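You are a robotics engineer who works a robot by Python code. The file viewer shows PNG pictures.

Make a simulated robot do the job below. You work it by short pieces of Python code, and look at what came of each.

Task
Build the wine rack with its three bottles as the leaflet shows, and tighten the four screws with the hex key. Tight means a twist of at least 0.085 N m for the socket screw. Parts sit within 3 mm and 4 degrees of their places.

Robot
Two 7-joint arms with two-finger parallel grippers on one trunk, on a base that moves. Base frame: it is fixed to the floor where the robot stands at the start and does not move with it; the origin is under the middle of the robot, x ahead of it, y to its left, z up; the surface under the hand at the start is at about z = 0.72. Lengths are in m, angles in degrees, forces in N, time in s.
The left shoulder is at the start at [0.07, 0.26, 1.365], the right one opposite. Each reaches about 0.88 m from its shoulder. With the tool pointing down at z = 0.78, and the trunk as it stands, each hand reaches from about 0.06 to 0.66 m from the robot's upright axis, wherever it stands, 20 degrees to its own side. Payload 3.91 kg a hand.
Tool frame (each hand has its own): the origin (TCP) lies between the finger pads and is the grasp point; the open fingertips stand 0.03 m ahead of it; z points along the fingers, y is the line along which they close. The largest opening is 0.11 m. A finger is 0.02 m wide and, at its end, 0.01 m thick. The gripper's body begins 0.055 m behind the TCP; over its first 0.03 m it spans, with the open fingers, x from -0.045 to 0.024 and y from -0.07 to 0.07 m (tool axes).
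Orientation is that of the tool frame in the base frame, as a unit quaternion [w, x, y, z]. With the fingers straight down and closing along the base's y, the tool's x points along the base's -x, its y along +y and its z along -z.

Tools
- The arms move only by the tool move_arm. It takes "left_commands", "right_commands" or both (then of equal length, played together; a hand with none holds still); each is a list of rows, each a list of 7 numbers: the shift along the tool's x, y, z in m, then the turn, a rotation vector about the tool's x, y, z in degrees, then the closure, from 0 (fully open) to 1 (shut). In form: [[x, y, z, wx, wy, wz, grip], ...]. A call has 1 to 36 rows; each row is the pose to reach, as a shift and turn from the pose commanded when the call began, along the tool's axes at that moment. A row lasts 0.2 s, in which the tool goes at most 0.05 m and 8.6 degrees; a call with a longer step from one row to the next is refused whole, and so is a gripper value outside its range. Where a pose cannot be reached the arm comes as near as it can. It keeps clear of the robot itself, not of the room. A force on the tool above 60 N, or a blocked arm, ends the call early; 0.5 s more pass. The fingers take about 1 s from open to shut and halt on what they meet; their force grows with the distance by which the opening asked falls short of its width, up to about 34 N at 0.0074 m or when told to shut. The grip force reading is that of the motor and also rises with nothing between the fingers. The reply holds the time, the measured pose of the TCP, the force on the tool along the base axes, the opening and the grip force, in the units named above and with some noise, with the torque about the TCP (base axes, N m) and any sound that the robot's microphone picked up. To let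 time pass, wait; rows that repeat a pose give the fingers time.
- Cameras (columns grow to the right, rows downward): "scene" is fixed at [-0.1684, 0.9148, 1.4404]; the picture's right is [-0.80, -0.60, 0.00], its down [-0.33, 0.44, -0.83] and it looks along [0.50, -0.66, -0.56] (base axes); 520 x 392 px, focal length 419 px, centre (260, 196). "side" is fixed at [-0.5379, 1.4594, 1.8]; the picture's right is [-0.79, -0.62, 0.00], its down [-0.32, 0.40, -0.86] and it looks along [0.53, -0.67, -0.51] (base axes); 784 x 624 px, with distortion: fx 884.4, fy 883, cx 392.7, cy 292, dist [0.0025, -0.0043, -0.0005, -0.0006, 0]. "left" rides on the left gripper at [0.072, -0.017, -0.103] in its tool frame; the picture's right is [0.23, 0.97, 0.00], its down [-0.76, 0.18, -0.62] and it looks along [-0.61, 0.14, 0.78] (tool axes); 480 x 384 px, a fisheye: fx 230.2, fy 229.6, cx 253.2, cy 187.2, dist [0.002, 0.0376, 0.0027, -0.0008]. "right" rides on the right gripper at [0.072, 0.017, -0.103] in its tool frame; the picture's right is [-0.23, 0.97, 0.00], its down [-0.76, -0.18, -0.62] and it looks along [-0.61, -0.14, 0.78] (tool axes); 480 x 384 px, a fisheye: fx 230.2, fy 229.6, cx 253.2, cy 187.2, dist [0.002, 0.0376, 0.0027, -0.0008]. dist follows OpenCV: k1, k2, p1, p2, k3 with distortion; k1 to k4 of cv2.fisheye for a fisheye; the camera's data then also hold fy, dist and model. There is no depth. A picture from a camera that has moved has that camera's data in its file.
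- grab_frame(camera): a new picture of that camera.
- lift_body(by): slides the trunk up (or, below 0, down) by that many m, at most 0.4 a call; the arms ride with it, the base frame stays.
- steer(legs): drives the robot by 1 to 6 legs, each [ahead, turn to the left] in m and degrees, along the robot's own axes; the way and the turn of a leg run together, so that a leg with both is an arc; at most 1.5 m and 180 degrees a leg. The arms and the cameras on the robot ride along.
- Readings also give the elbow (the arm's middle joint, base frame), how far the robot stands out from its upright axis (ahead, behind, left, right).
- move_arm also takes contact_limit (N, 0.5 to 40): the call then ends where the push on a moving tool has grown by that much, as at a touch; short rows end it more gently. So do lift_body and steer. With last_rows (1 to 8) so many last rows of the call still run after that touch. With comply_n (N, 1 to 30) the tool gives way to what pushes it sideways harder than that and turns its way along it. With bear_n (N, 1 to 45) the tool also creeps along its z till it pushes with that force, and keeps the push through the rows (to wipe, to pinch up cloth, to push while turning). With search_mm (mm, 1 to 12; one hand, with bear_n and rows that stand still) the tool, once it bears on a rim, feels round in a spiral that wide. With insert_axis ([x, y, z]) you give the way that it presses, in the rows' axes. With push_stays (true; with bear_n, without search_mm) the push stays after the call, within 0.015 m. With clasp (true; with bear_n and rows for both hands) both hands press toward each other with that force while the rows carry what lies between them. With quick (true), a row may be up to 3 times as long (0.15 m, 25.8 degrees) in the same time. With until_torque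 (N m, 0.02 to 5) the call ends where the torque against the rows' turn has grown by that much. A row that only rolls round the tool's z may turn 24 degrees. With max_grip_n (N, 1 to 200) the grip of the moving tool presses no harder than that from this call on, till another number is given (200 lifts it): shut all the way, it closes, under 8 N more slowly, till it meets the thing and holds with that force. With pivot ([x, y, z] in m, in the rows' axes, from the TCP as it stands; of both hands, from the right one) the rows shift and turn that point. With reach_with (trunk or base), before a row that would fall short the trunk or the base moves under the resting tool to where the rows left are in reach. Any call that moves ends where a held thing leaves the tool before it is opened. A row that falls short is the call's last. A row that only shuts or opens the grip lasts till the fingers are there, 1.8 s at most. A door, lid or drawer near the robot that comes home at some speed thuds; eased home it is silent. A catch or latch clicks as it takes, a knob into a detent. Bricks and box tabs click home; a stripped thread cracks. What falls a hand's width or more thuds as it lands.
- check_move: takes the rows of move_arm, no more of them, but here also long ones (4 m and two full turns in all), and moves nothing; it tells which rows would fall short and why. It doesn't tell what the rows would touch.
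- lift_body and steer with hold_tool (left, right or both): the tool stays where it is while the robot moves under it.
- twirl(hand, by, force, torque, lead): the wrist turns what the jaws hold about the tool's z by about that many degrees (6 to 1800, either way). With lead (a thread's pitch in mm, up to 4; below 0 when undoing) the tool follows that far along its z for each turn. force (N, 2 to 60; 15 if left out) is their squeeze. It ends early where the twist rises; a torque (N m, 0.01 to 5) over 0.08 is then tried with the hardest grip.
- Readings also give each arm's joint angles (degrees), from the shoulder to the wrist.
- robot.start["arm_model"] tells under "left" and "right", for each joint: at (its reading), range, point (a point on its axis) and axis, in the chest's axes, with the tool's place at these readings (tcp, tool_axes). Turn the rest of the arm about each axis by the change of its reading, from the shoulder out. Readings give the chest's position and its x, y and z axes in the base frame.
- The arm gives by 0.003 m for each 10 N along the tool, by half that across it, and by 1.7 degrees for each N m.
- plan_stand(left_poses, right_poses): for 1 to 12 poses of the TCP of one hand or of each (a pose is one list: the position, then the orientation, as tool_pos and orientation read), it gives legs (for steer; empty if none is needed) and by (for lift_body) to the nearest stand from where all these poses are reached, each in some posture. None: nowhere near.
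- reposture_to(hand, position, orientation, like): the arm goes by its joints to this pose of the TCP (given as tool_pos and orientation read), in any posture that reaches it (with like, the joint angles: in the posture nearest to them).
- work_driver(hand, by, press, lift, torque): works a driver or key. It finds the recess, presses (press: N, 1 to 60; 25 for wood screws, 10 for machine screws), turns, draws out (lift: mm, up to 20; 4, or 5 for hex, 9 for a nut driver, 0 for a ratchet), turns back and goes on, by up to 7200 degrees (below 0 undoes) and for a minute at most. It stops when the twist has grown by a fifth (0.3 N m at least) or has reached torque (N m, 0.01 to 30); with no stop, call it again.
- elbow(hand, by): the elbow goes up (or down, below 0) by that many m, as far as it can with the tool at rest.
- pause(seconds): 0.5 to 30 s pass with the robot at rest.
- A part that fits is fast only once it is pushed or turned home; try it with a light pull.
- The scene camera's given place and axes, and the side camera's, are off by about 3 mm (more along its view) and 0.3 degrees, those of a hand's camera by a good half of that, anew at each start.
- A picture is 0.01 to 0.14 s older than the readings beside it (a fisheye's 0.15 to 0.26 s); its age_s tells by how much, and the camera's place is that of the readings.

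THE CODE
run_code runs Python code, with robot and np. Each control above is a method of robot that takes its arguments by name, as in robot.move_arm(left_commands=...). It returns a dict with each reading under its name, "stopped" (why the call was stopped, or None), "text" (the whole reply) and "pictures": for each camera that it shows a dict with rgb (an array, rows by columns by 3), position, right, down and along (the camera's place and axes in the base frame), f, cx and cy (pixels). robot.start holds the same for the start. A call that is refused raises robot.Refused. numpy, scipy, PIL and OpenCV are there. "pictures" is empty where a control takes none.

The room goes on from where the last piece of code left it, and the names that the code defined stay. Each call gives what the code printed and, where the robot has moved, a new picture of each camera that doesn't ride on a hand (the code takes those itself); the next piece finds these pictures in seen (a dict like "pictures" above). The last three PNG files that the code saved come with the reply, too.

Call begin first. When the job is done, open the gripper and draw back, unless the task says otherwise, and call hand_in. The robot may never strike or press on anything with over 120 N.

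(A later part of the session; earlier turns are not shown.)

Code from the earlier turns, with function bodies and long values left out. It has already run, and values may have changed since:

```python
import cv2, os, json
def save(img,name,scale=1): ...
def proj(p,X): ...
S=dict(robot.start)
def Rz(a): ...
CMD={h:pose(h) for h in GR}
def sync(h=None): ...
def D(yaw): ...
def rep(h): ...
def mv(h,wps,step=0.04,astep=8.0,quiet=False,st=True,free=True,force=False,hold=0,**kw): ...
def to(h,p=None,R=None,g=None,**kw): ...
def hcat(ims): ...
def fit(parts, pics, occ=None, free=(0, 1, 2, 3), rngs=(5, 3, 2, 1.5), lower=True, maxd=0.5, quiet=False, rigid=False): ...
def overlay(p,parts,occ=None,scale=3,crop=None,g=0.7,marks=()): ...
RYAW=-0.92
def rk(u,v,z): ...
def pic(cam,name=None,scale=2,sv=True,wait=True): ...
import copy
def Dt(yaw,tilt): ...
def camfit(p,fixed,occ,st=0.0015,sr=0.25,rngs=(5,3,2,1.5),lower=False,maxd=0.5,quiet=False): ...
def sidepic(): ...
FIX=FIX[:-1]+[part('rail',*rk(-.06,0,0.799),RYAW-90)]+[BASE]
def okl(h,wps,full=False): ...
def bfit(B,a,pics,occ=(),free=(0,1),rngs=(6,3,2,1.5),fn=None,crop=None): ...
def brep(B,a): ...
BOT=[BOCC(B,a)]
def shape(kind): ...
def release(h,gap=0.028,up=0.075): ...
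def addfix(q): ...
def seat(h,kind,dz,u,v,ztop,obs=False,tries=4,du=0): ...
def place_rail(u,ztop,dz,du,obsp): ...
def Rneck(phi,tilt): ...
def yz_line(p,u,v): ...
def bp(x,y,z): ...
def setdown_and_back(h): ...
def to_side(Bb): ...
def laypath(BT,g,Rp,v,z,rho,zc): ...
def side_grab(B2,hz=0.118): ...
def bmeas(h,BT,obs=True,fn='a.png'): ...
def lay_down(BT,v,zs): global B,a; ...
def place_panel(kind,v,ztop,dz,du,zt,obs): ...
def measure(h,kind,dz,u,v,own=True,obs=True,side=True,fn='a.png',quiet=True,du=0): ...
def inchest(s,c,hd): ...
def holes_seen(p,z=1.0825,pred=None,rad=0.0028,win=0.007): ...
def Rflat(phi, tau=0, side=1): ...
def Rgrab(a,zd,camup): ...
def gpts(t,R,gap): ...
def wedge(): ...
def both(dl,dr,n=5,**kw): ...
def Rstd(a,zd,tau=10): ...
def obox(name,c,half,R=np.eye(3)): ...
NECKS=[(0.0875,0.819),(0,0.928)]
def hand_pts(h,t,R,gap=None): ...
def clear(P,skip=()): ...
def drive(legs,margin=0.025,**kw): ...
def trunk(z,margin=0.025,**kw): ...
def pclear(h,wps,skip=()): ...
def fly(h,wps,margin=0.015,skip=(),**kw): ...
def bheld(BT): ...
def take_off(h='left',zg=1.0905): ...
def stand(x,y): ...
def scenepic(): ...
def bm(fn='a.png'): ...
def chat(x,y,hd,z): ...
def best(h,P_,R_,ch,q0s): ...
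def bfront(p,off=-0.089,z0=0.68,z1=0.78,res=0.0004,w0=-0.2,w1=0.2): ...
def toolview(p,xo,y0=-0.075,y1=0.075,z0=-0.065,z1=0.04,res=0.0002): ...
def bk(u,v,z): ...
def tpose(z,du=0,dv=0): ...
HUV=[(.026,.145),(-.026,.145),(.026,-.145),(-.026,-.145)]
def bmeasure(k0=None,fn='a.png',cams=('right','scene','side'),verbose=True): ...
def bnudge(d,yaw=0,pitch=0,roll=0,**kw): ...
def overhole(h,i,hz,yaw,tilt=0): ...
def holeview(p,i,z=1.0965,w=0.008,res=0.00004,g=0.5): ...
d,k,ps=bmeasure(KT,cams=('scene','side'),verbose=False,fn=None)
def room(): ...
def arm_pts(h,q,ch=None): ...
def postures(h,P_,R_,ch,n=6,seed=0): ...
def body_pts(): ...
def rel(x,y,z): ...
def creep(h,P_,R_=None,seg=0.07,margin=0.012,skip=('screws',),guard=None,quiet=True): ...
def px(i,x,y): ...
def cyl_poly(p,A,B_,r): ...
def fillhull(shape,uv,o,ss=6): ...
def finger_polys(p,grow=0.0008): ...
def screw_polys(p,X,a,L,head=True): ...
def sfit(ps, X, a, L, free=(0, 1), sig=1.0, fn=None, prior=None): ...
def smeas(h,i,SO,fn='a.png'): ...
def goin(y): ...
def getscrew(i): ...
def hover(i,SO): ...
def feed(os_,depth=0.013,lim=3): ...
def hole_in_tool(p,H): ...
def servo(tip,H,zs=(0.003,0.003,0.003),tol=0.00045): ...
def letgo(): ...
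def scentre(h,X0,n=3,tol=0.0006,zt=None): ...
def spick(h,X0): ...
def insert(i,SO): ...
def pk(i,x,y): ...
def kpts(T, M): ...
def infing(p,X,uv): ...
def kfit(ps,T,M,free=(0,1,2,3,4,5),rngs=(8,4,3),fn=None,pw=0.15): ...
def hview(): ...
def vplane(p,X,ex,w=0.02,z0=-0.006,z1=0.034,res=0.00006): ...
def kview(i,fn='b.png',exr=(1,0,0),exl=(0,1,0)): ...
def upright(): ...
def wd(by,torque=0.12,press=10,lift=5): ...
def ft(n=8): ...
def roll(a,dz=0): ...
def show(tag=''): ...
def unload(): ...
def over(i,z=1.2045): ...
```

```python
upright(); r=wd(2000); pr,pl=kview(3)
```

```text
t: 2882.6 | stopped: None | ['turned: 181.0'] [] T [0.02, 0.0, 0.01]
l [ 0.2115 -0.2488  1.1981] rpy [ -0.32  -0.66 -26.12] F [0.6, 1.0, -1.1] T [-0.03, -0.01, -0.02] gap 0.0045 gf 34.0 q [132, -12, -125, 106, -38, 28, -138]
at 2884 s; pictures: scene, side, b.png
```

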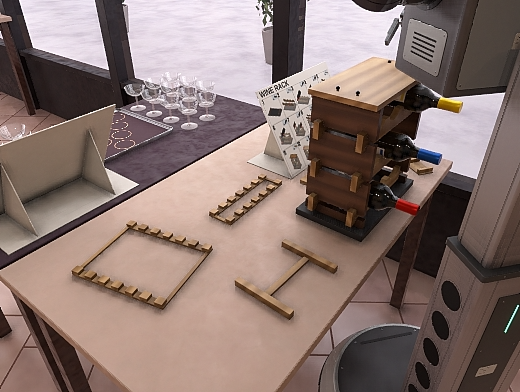

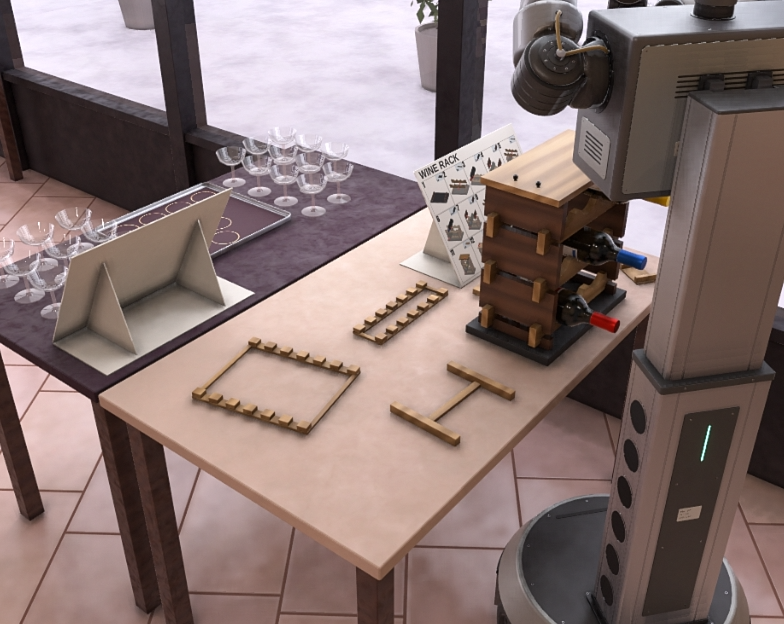

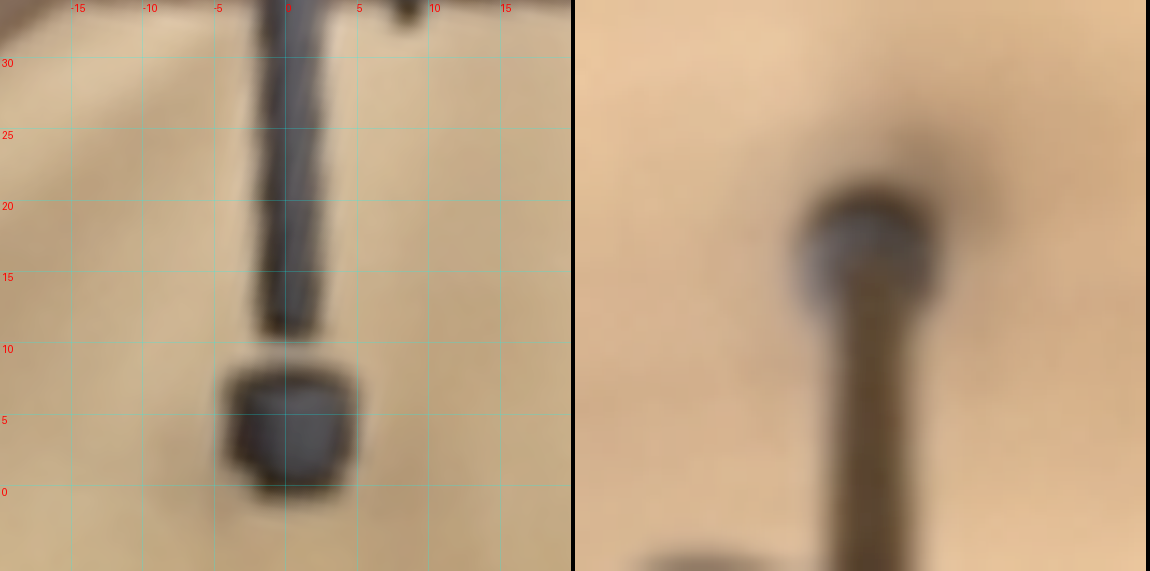

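```python
def rackcheck(fn='a.png'):
    s=sidepic(); sc=scenepic()
    for nm,idx in[('all',range(15)),('base',[0,15]),('L1',[2,3,4]),('L2',[6,7,8]),('L3',[10,11,13]),('top',[14])]:
        K=copy.deepcopy(FIX); G=[K[i] for i in idx]; x0=G[0]['x'].copy(); c0=np.mean([g['x'][:3] for g in G],0)
        fit(G,[s,sc],K+BOT,free=(0,1,3),maxd=3,rigid=True,quiet=True); c1=np.mean([g['x'][:3] for g in G],0); print(nm,((c1-c0)*1000).round(1),'yaw %.2f'%(G[0]['x'][3]-x0[3]))
    hcat([overlay(s,FIX,FIX+BOT,scale=3,crop=(450,120,660,380)),overlay(sc,FIX,FIX+BOT,scale=3.9,crop=(280,50,450,250))]).save(fn)
print([q['kind'] for q in FIX]); rackcheck()
pr=camfit(pic('right'),FIX,FIX+BOT)
```

```text
['strip', 'strip', 'rail', 'rail', 'panel', 'panel', 'rail', 'rail', 'panel', 'panel', 'rail', 'rail', 'tpanel', 'tpanel', (0.178, 0.348, 0.014), (0.208, 0.358, 0.018)]
all [0.8 0.4 0. ] yaw -0.01
base [-0.1 -0.1  0. ] yaw 0.20
L1 [0.2 0.6 0. ] yaw 0.12
L2 [0.7 0.5 0. ] yaw -0.09
L3 [1.3 0.4 0. ] yaw -0.11
top [1.5 1.4 0. ] yaw 0.17
cam moved mm [ 1.3  2.3 -0.1] deg [ 0.03 -0.    0.1 ] n 327 med 0.26
at 2886 s; pictures: scene, side, a.png
```

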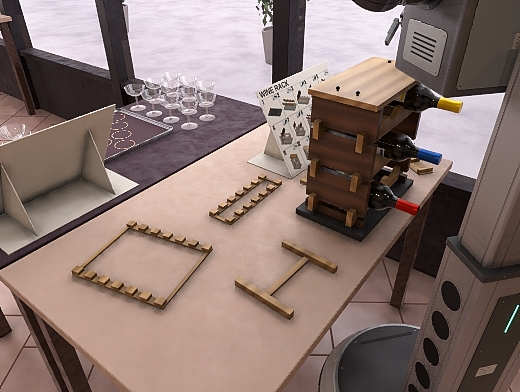

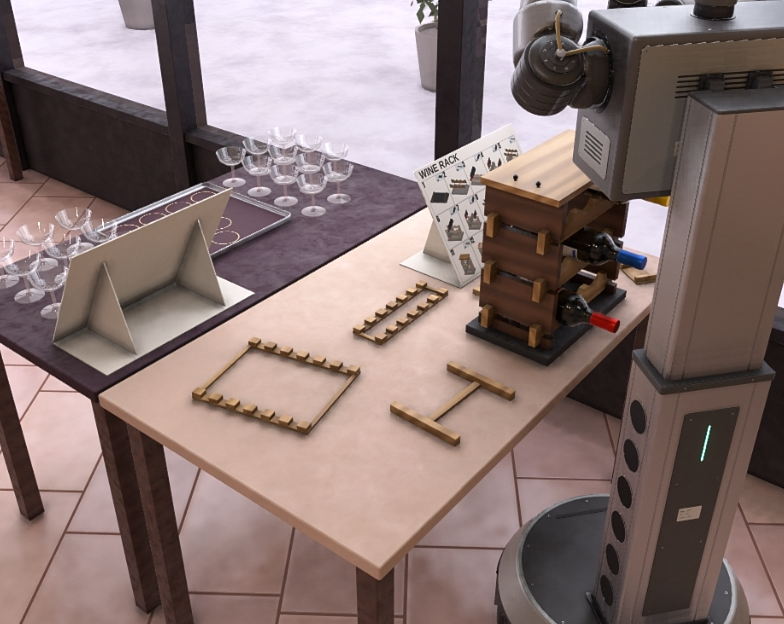

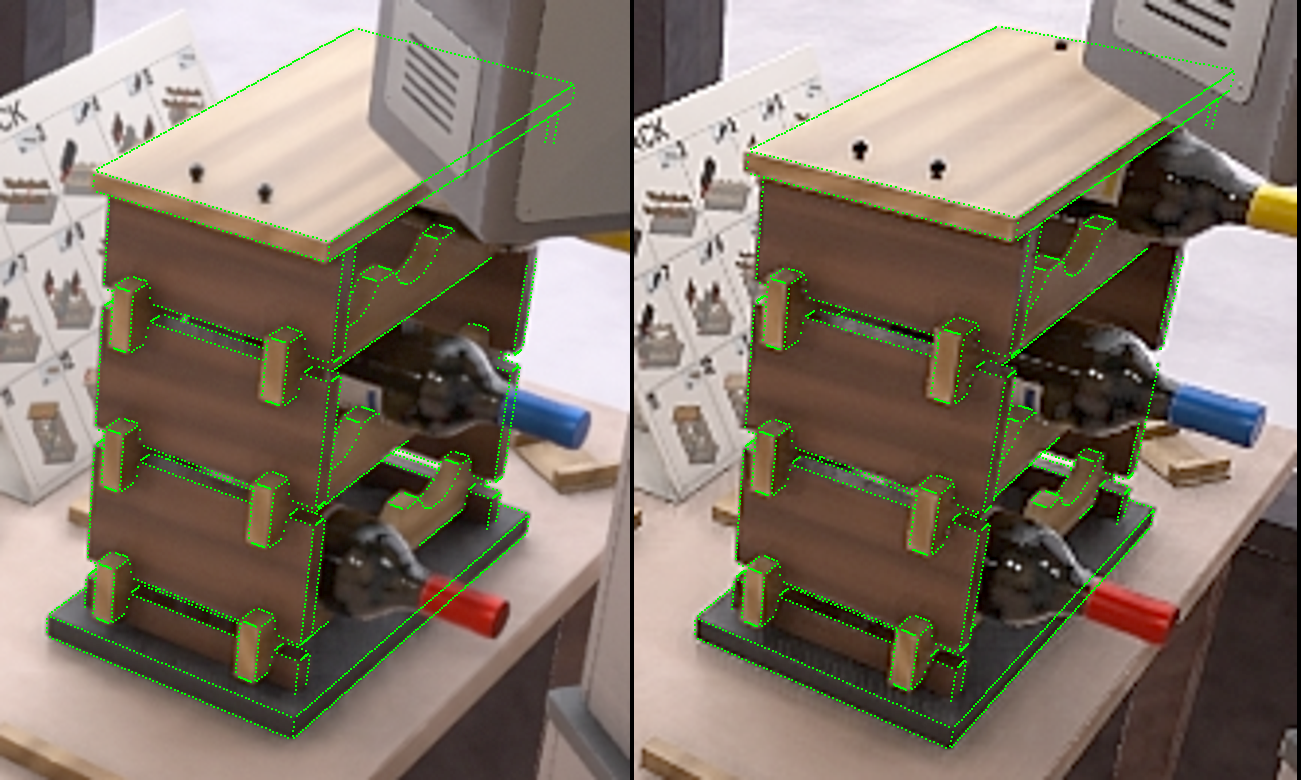

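```python
PS0=ps; print([q['rgb'].shape for q in PS0])
def shift(p0,p1,X,w=12):
    c=proj(p0,X).astype(int); g=lambda p:cv2.GaussianBlur(p['rgb'].astype(np.float32).mean(2),(0,0),0.8)
    A=g(p0)[c[1]-w:c[1]+w,c[0]-w:c[0]+w]; B_=g(p1)[c[1]-w-4:c[1]+w+4,c[0]-w-4:c[0]+w+4]; W=np.array([[1,0,4],[0,1,4]],np.float32)
    try: cc,W=cv2.findTransformECC(A,B_,W,cv2.MOTION_TRANSLATION,(3,100,1e-6),None,1)
    except Exception: return np.array([np.nan]*2)
    J=np.c_[proj(p0,X+[0.001,0,0])-proj(p0,X),proj(p0,X+[0,0.001,0])-proj(p0,X)]; return np.linalg.solve(J,W[:,2]-4)
def moved(P0=None):
    P0=P0 or PS0; now=[scenepic(),sidepic()]
    for nm,X in[('ref stand',np.array([0.145,0.39,0.735])),('ref holder',np.array([0.42,0.36,0.735])),('base FL',rk(-0.104,0.179,0.735)),('base BL',rk(0.104,0.179,0.735)),('rail1 F',rk(-0.06,0.17,0.78)),('rail2 F',rk(-0.06,0.17,0.89)),('rail3 F',rk(-0.06,0.17,1.0)),('rail3 B',rk(0.06,0.17,1.0)),('top FL',rk(-0.089,0.174,1.09)),('top BL',rk(0.089,0.174,1.09)),('red',rk(-0.19,0.0875,0.819)),('blue',rk(-0.19,0,0.928))]:
        print('%-10s'%nm,[shift(a_,b_,X).round(1).tolist() for a_,b_ in zip(P0,now)])
moved()
```

```text
[(392, 520, 3), (624, 784, 3)]
ref stand  [[-0.1, -0.0], [-0.2, 0.2]]
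ref holder [[-0.1, 0.1], [0.1, 0.1]]
base FL    [[-0.1, 0.4], [-0.1, 0.4]]
base BL    [[-0.1, 0.3], [-0.2, 0.3]]
rail1 F    [[0.0, 0.2], [-0.0, 0.2]]
rail2 F    [[-0.0, -0.2], [0.2, -0.7]]
rail3 F    [[1.1, -2.9], [0.7, -1.9]]
rail3 B    [[-0.2, -0.4], [0.4, -1.7]]
top FL     [[0.6, -1.2], [0.7, -1.0]]
top BL     [[0.6, -1.4], [0.4, -0.9]]
red        [[-0.5, 0.1], [-1.8, -0.4]]
blue       [[-3.3, -0.6], [-2.8, -1.3]]
at 2887 s; pictures: scene, side
```

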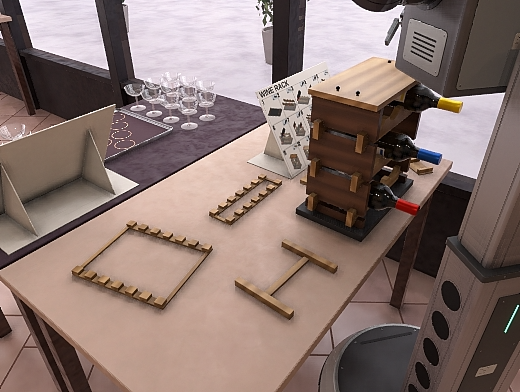

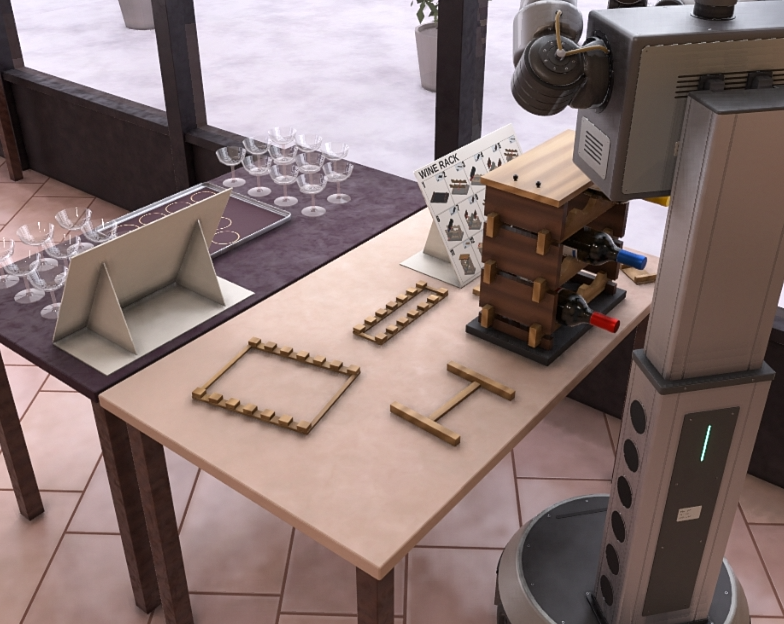

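```python
def bottles(ps,fn=None):
    ims=[]
    for i,(v,z) in enumerate(NECKS):
        B_,a_=bfit(rk(0.0985,v,z),Rz(RYAW)@[-1,0,0],ps,FIX,free=(0,),fn='abc'[i]+'.png' if fn else None); brep(B_,a_)
pr=camfit(pic('right'),FIX,FIX+BOT); save(pr['rgb'][:260],'a.png',2.5)
bottles([pr]); print('scene'); sc=camfit(scenepic(),FIX,FIX+BOT,maxd=3,quiet=True); bottles([sc]); print('scene before'); bottles([PS0[0]])
```

```text
cam moved mm [ 1.2  2.3 -0.1] deg [0.03 0.01 0.08] n 327 med 0.26
bottle [ 0.337 -0.018  0.819] [-0.9999  0.0161  0.    ] r 0.0360 n 32 med 0.08
  rack frame: bottom u 0.0943 tip u -0.2037 | at the middle v 0.0874 z 0.8190 | yaw -0.00 pitch 0.00
bottle [ 0.3355 -0.1055  0.928 ] [-0.9999  0.0161  0.    ] r 0.0360 n 80 med 0.12
  rack frame: bottom u 0.0942 tip u -0.2038 | at the middle v -0.0001 z 0.9280 | yaw -0.00 pitch 0.00
bottle [ 0.3367 -0.193   1.038 ] [-0.9999  0.0161  0.    ] r 0.0360 n 56 med 0.24
  rack frame: bottom u 0.0968 tip u -0.2012 | at the middle v -0.0875 z 1.0380 | yaw -0.00 pitch 0.00
scene
bottle [ 0.342 -0.018  0.819] [-0.9999  0.0161  0.    ] r 0.0360 n 65 med 0.39
  rack frame: bottom u 0.0994 tip u -0.1986 | at the middle v 0.0875 z 0.8190 | yaw -0.00 pitch 0.00
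bottle [ 0.3355 -0.1055  0.928 ] [-0.9999  0.0161  0.    ] r 0.0360 n 71 med 0.33
  rack frame: bottom u 0.0942 tip u -0.2038 | at the middle v -0.0001 z 0.9280 | yaw -0.00 pitch 0.00
bottle [ 0.3367 -0.193   1.038 ] [-0.9999  0.0161  0.    ] r 0.0360 n 70 med 0.11
  rack frame: bottom u 0.0968 tip u -0.2012 | at the middle v -0.0875 z 1.0380 | yaw -0.00 pitch 0.00
scene before
bottle [ 0.34  -0.018  0.819] [-0.9999  0.0161  0.    ] r 0.0360 n 65 med 0.40
  rack frame: bottom u 0.0973 tip u -0.2007 | at the middle v 0.0875 z 0.8190 | yaw -0.00 pitch 0.00
bottle [ 0.3388 -0.1055  0.928 ] [-0.9999  0.0161  0.    ] r 0.0360 n 69 med 0.33
  rack frame: bottom u 0.0975 tip u -0.2005 | at the middle v -0.0000 z 0.9280 | yaw -0.00 pitch 0.00
bottle [ 0.3375 -0.193   1.038 ] [-0.9999  0.0161  0.    ] r 0.0360 n 12 med 0.20
  rack frame: bottom u 0.0976 tip u -0.2004 | at the middle v -0.0875 z 1.0380 | yaw -0.00 pitch 0.00
at 2888 s; pictures: scene, side, a.png
```

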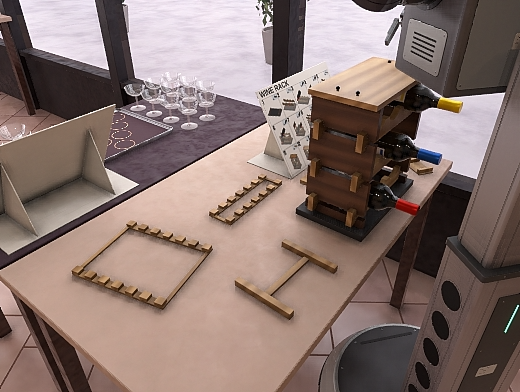

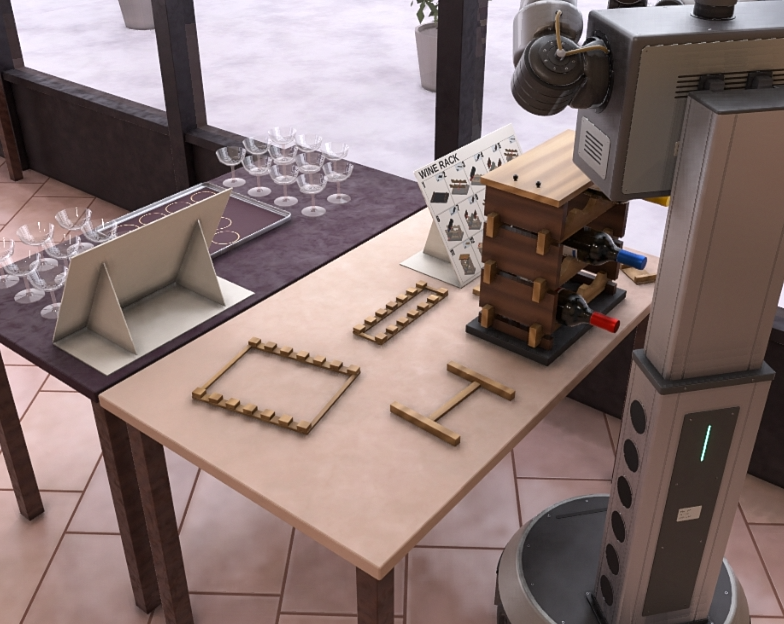

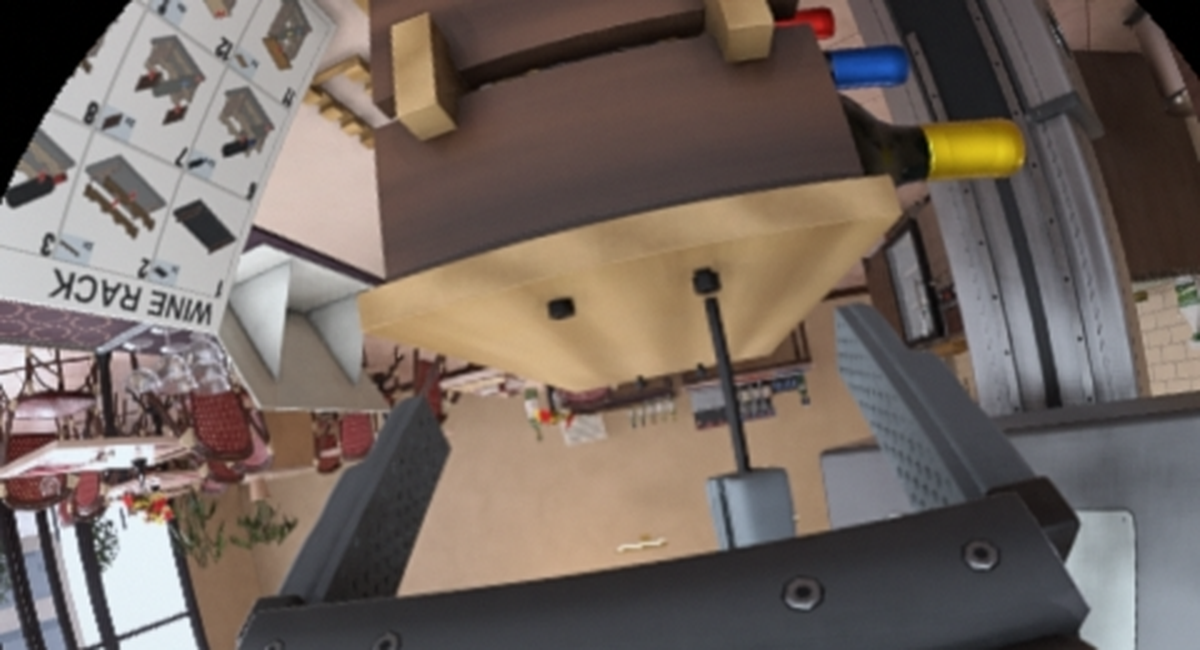

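```python
t,R=CMD['left']; to('left',t+[0.0003,0,0.002],free=False,quiet=True); upright(); r=wd(2000); pr,pl=kview(3); bottles([pr])
```

```text
t: 2939.4 | stopped: None | ['turned: 141.0'] [] T [0.0, -0.01, 0.03]
l [ 0.2117 -0.2493  1.1961] rpy [  0.15  -0.67 -24.49] F [-0.3, 0.3, -0.1] T [-0.04, 0.0, 0.0] gap 0.0045 gf 34.1 q [128, -10, -121, 105, -44, 27, -138] 
bottle [ 0.3372 -0.018   0.819 ] [-0.9999  0.0161  0.    ] r 0.0360 n 31 med 0.04
  rack frame: bottom u 0.0945 tip u -0.2035 | at the middle v 0.0874 z 0.8190 | yaw -0.00 pitch 0.00
bottle [ 0.3353 -0.1055  0.928 ] [-0.9999  0.0161  0.    ] r 0.0360 n 80 med 0.24
  rack frame: bottom u 0.0940 tip u -0.2040 | at the middle v -0.0001 z 0.9280 | yaw -0.00 pitch 0.00
bottle [ 0.3372 -0.193   1.038 ] [-0.9999  0.0161  0.    ] r 0.0360 n 56 med 0.19
  rack frame: bottom u 0.0973 tip u -0.2007 | at the middle v -0.0875 z 1.0380 | yaw -0.00 pitch 0.00
at 2941 s; pictures: scene, side, b.png
```

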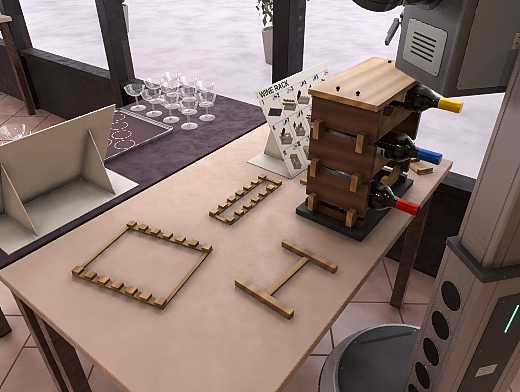

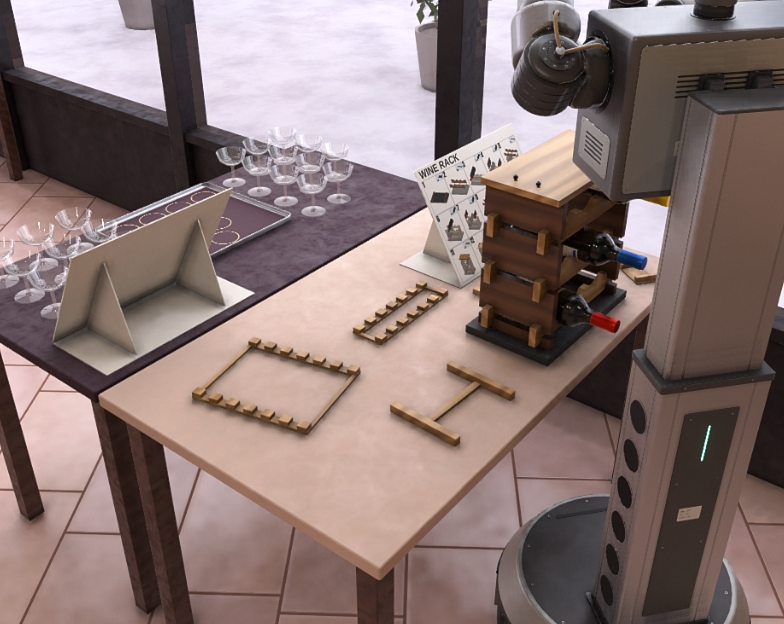

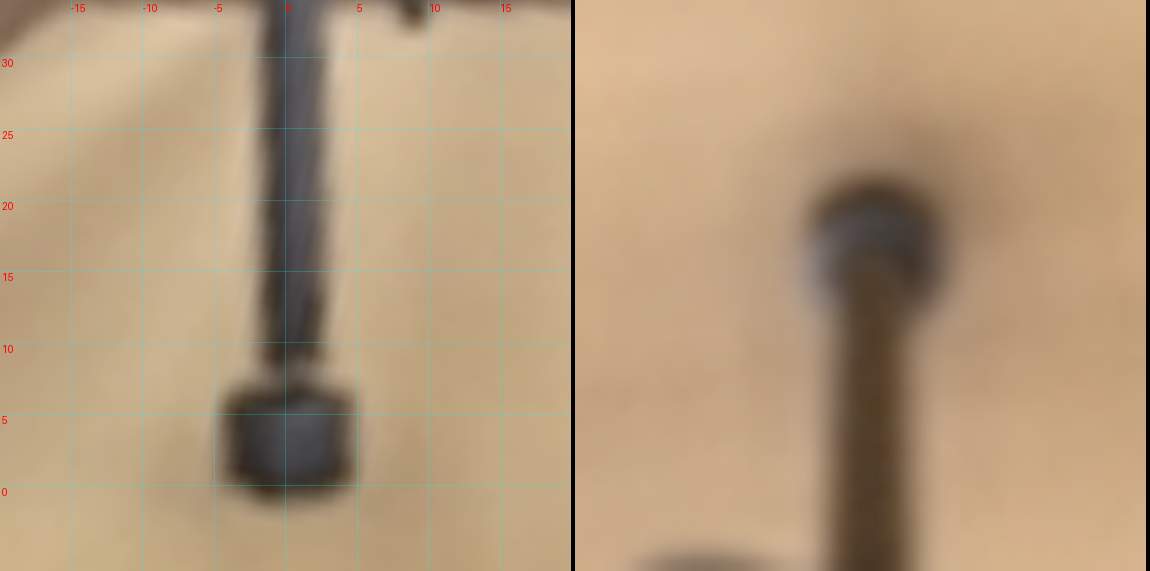

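```python
t,R=CMD['left']; to('left',t+[0.0002,0,0.003],free=False,quiet=True); upright(); r=wd(2000); pr,pl=kview(3); bottles([pr])
```

```text
t: 2989.7 | stopped: the twist has grown | ['turned: 59.0', 'stopped: the twist has grown'] [] T [0.03, 0.05, 0.02]
l [ 0.2103 -0.2484  1.1899] rpy [-0.11 -0.2  55.13] F [-0.8, 0.2, 0.7] T [0.04, 0.01, -0.01] gap 0.0045 gf 33.9 q [123, -8, -115, 104, -54, 24, -62] the twist has grown
bottle [ 0.3368 -0.018   0.819 ] [-0.9999  0.0161  0.    ] r 0.0360 n 31 med 0.05
  rack frame: bottom u 0.0941 tip u -0.2039 | at the middle v 0.0874 z 0.8190 | yaw -0.00 pitch 0.00
bottle [ 0.3346 -0.1055  0.928 ] [-0.9999  0.0161  0.    ] r 0.0360 n 80 med 0.32
  rack frame: bottom u 0.0933 tip u -0.2047 | at the middle v -0.0001 z 0.9280 | yaw -0.00 pitch 0.00
bottle [ 0.3365 -0.193   1.038 ] [-0.9999  0.0161  0.    ] r 0.0360 n 56 med 0.26
  rack frame: bottom u 0.0966 tip u -0.2014 | at the middle v -0.0875 z 1.0380 | yaw -0.00 pitch 0.00
at 2992 s; pictures: scene, side, b.png
```

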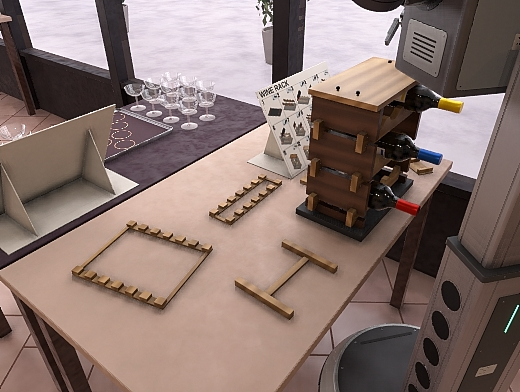

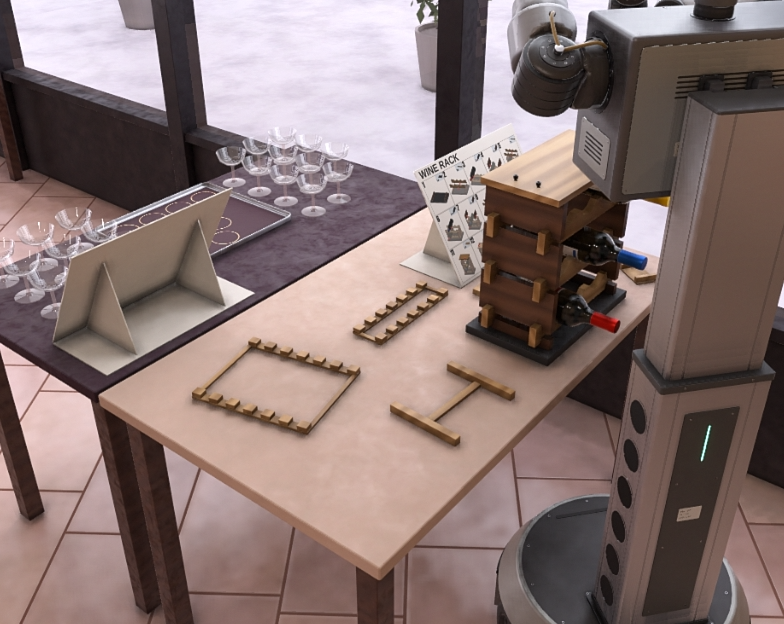

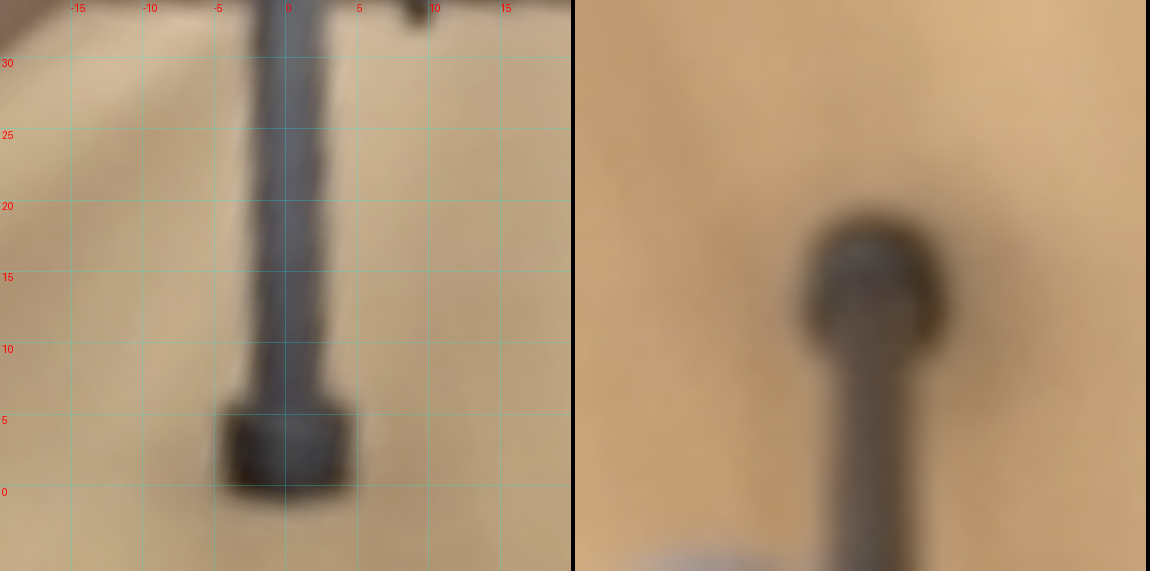

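```python
def verify(maxdeg=30):
    roll(0,0.001); m=show('pressed'); tot=0
    while tot<maxdeg:
        a=2.0 if m[5]<0.025 and tot<6 else 1.0 if m[5]<0.07 else 0.55
        roll(a); tot+=a; m=show('+%.1f'%tot)
        if m[5]>0.105:
            m,e=ft(14); print('   long mean Tz %.3f +- %.3f'%(m[5],e))
            if m[5]>0.103: return m[5]
    return None
TZ={2:0.116}; TZ[3]=verify(); print(TZ)
```

```text
pressed yaw 55.2 z 1.1899 F [0.8 0.9 2.9] Txy [ 0.08 -0.05] Tz 0.011 +- 0.004
+2.0 yaw 52.8 z 1.1891 F [-0.1  0.6  2.9] Txy [ 0.05 -0.  ] Tz 0.035 +- 0.007
+3.0 yaw 52.2 z 1.1900 F [0.3 0.6 5.2] Txy [ 0.08 -0.02] Tz 0.071 +- 0.007
+3.5 yaw 51.8 z 1.1901 F [-0.6 -0.3  3.1] Txy [0.02 0.03] Tz 0.090 +- 0.007
+4.1 yaw 51.2 z 1.1901 F [ 0.  -0.1  3.1] Txy [ 0.07 -0.02] Tz 0.109 +- 0.011
   long mean Tz 0.069 +- 0.005
+5.1 yaw 50.0 z 1.1901 F [-0.4 -0.5  2.8] Txy [0.02 0.01] Tz 0.107 +- 0.005
   long mean Tz 0.103 +- 0.006
+5.6 yaw 49.4 z 1.1900 F [-0.4 -0.3  5.4] Txy [0.02 0.01] Tz 0.112 +- 0.003
   long mean Tz 0.097 +- 0.004
+6.2 yaw 49.2 z 1.1900 F [-0.   0.4  3.1] Txy [ 0.08 -0.04] Tz 0.099 +- 0.005
+6.7 yaw 48.4 z 1.1901 F [-0.5 -0.1  3.1] Txy [0.03 0.01] Tz 0.120 +- 0.007
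   long mean Tz 0.104 +- 0.005
{2: 0.116, 3: np.float64(0.10357142857142858)}
at 3064 s; pictures: scene, side
```

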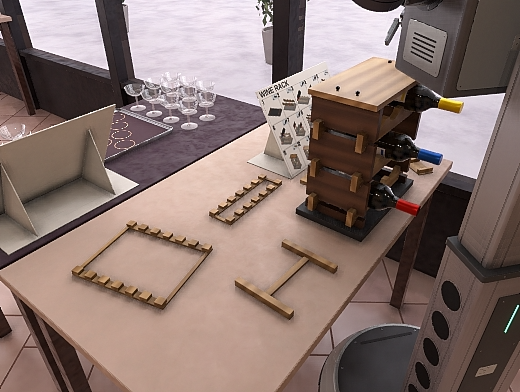

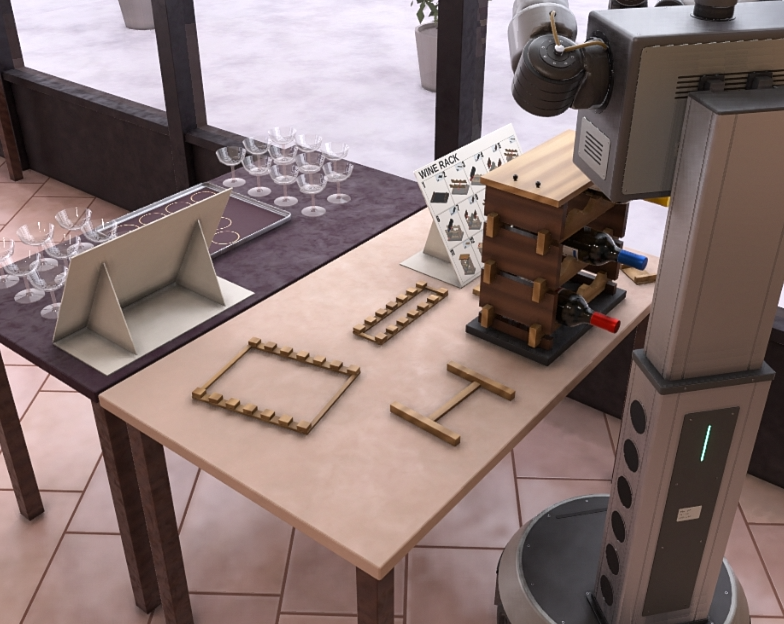

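```python
for i in range(8):
    roll(2.0); m=show('+%d'%(2*i+2))
    if m[5]>0.128: break
m,e=ft(12); print('long mean Tz %.3f +- %.3f'%(m[5],e))
pr,pl=kview(3); t,R=pl['tool']; save(pl['rgb'][60:250,170:340],'a.png',4)
```

```text
+2 yaw 46.5 z 1.1891 F [-1.6  0.4  3. ] Txy [0.06 0.03] Tz 0.128 +- 0.004
+4 yaw 44.2 z 1.1890 F [-0.4  0.5  3.6] Txy [ 0.02 -0.04] Tz 0.134 +- 0.006
long mean Tz 0.127 +- 0.005
at 3081 s; pictures: scene, side, b.png, a.png
```

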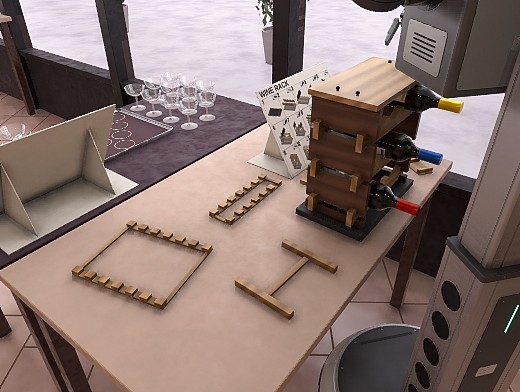

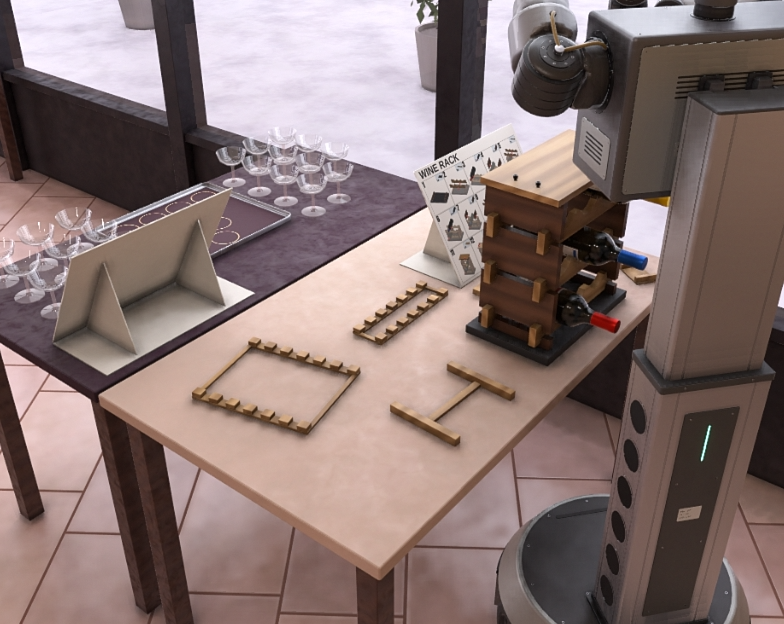

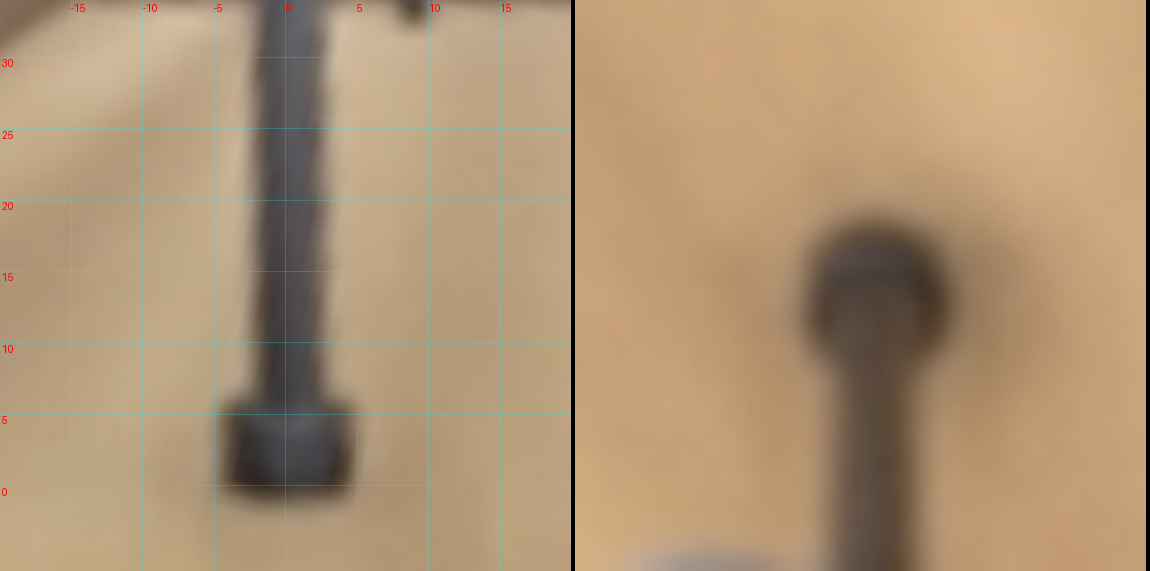

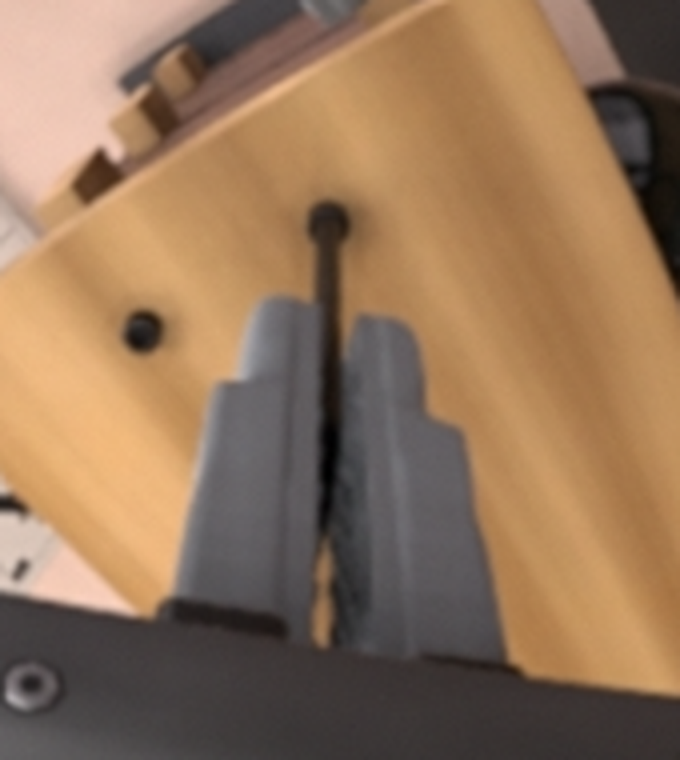

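```python
TZ[3]=0.127; print(unload())
t,R=CMD['left']; mv('left',[(t+[0,0,0.035],R),(t+[0.05,0.03,0.035],D(-250)),([0.36,-0.10,1.24],D(-180))],quiet=True)
fly('right',[([0.26,-0.33,1.19],Dt(-270,50))],margin=0.005)
drive([[-0.17,0]],margin=0.015); rep('left'); rep('right')
Xh=rk(*HUV[0],1.235); fly('left',[(Xh,D(-180))])
w=[([0.22,-0.08,1.19],Dt(-270,50)),([0.243,-0.035,1.152],Dt(-270,55))]
print(pclear('right',w),okl('right',w))
```

```text
l [ 0.2113 -0.2492  1.2019] rpy [-0.46 -0.17 50.16] F [0.5, -0.9, 0.3] T [-0.02, 0.0, -0.05] gap 0.0045 gf 34.0 q [124, -8, -114, 104, -54, 26, -67] 
None
r [ 0.26   -0.328   1.1893] rpy [ -0.34 -50.01  90.34] F [0.0, 0.2, -0.5] T [0.01, -0.01, -0.04] gap 0.1101 gf 0.0 q [94, 22, -97, 79, -65, 52, 28] 
clearance (0.032, 'rack') base [-0.2243, 0.1615, -40.4] chest [-0.2246, 0.1652, 1.3717] None []
l [0.2279 0.0132 1.2373] rpy [  0.    -0.11 179.77] F [-0.4, 0.1, -1.2] T [0.01, -0.02, 0.03] gap 0.0045 gf 34.0 q [124, 26, -111, 122, -69, 23, 44] 
r [ 0.1252 -0.219   1.189 ] rpy [ -0.18 -50.05  89.99] F [-0.5, -0.2, 0.3] T [-0.02, -0.02, 0.0] gap 0.1101 gf 0.0 q [94, 22, -97, 79, -65, 52, 28] 
l [0.2684 0.0446 1.2322] rpy [  0.    -0.11 179.77] F [0.5, 0.2, 1.1] T [-0.01, 0.0, -0.03] gap 0.0045 gf 34.3 q [124, 32, -114, 121, -72, 22, 36] 
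(0.012, 'rack') 6 rows: every row is in reach
at 3098 s; pictures: scene, side
```

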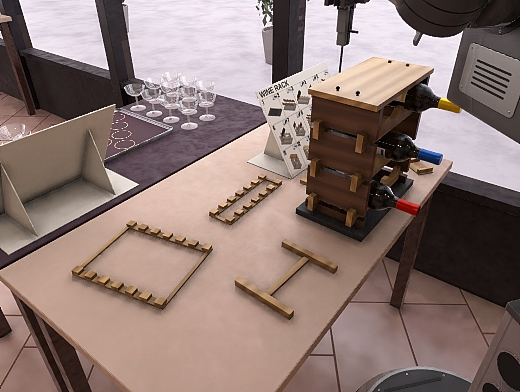

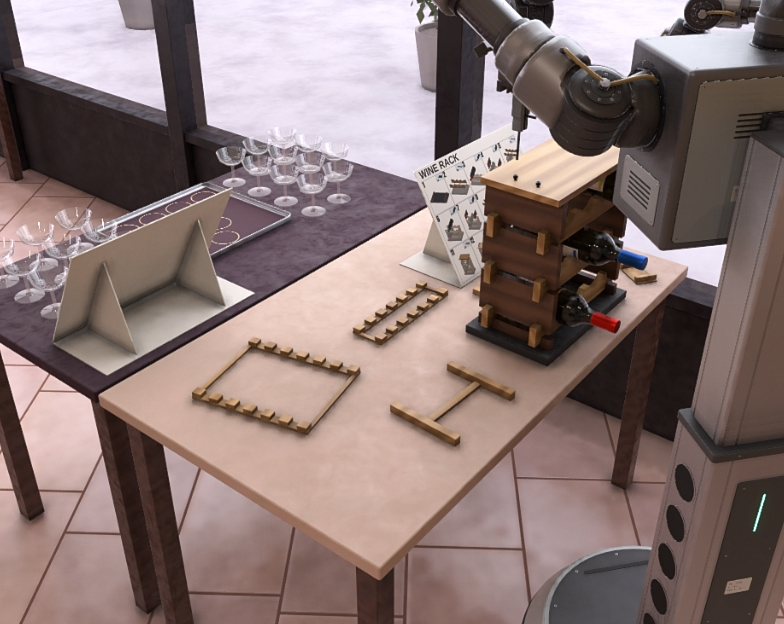

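```python
w[1]=([0.243,-0.04,1.157],Dt(-270,54)); fly('right',w,margin=0.01); print(S['right_elbow'],clear(arm_pts('right',S['right_joint angles'])))
sync('left'); to('left',rk(*HUV[0],1.2045)+[0.001,-0.001,0],D(-180),step=0.008)
pr,pl=kview(0); save(pr['rgb'][:260],'a.png',2)
```

```text
r [ 0.2436 -0.0403  1.1569] rpy [ -0.06 -54.25  89.94] F [0.4, 0.2, 0.6] T [-0.02, 0.02, -0.05] gap 0.1101 gf 0.0 q [87, -4, -93, 60, -57, 47, 37] 
[-0.016, -0.2769, 1.3525] (0.085, 'rack')
l [0.2707 0.0368 1.2069] rpy [  -0.     -0.34 -179.77] F [-0.2, -0.1, -0.8] T [-0.03, -0.01, 0.01] gap 0.0045 gf 33.6 q [121, 32, -114, 120, -70, 19, 36]
at 3105 s; pictures: scene, side, b.png, a.png
```

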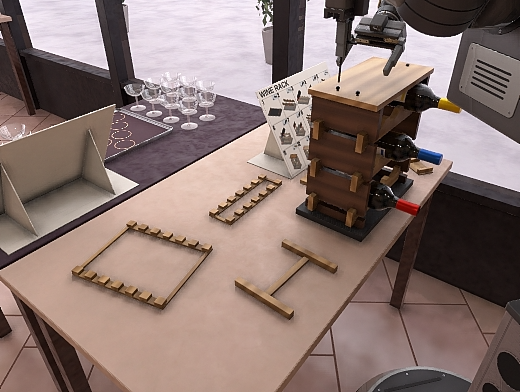

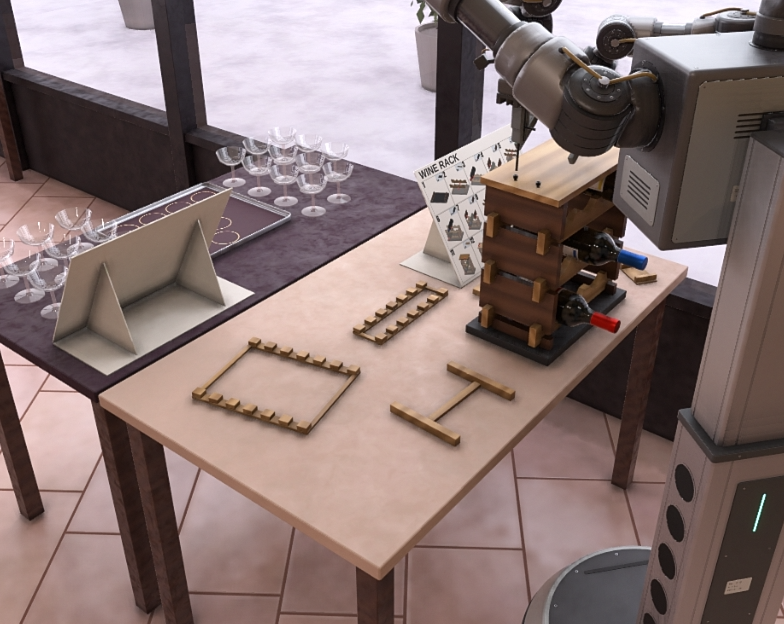

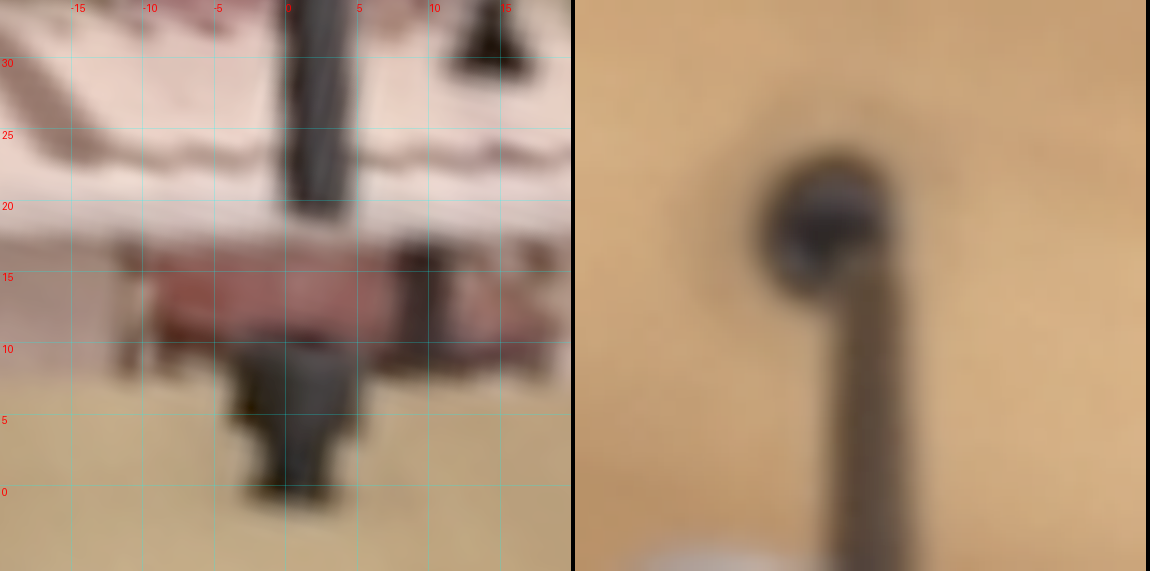

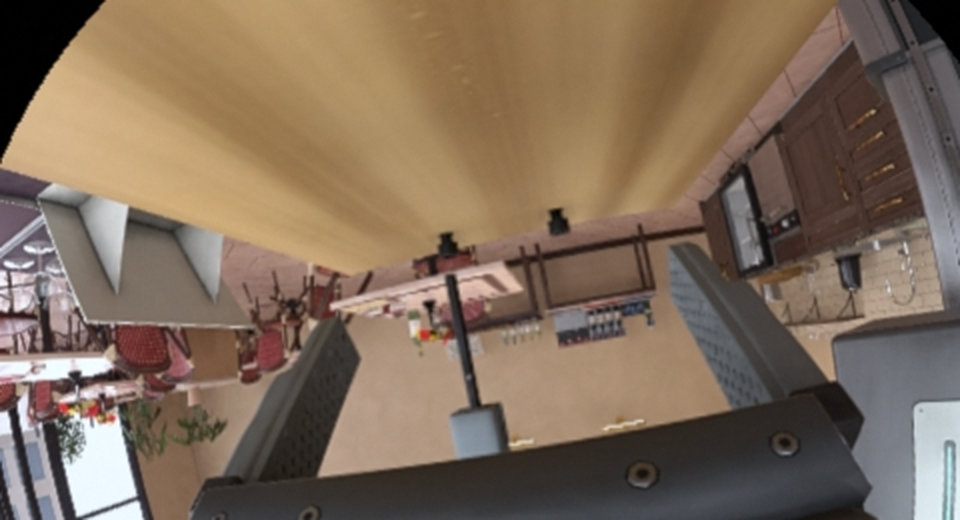

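```python
to('left',CMD['left'][0]+[-0.0009,0.0024,-0.0022],free=False); pr,pl=kview(0)
```

```text
l [0.2711 0.0385 1.2044] rpy [  -0.12   -0.23 -179.66] F [0.1, 0.3, -0.3] T [0.02, -0.01, 0.01] gap 0.0045 gf 33.9 q [120, 32, -115, 120, -70, 18, 36]
at 3108 s; pictures: scene, side, b.png
```

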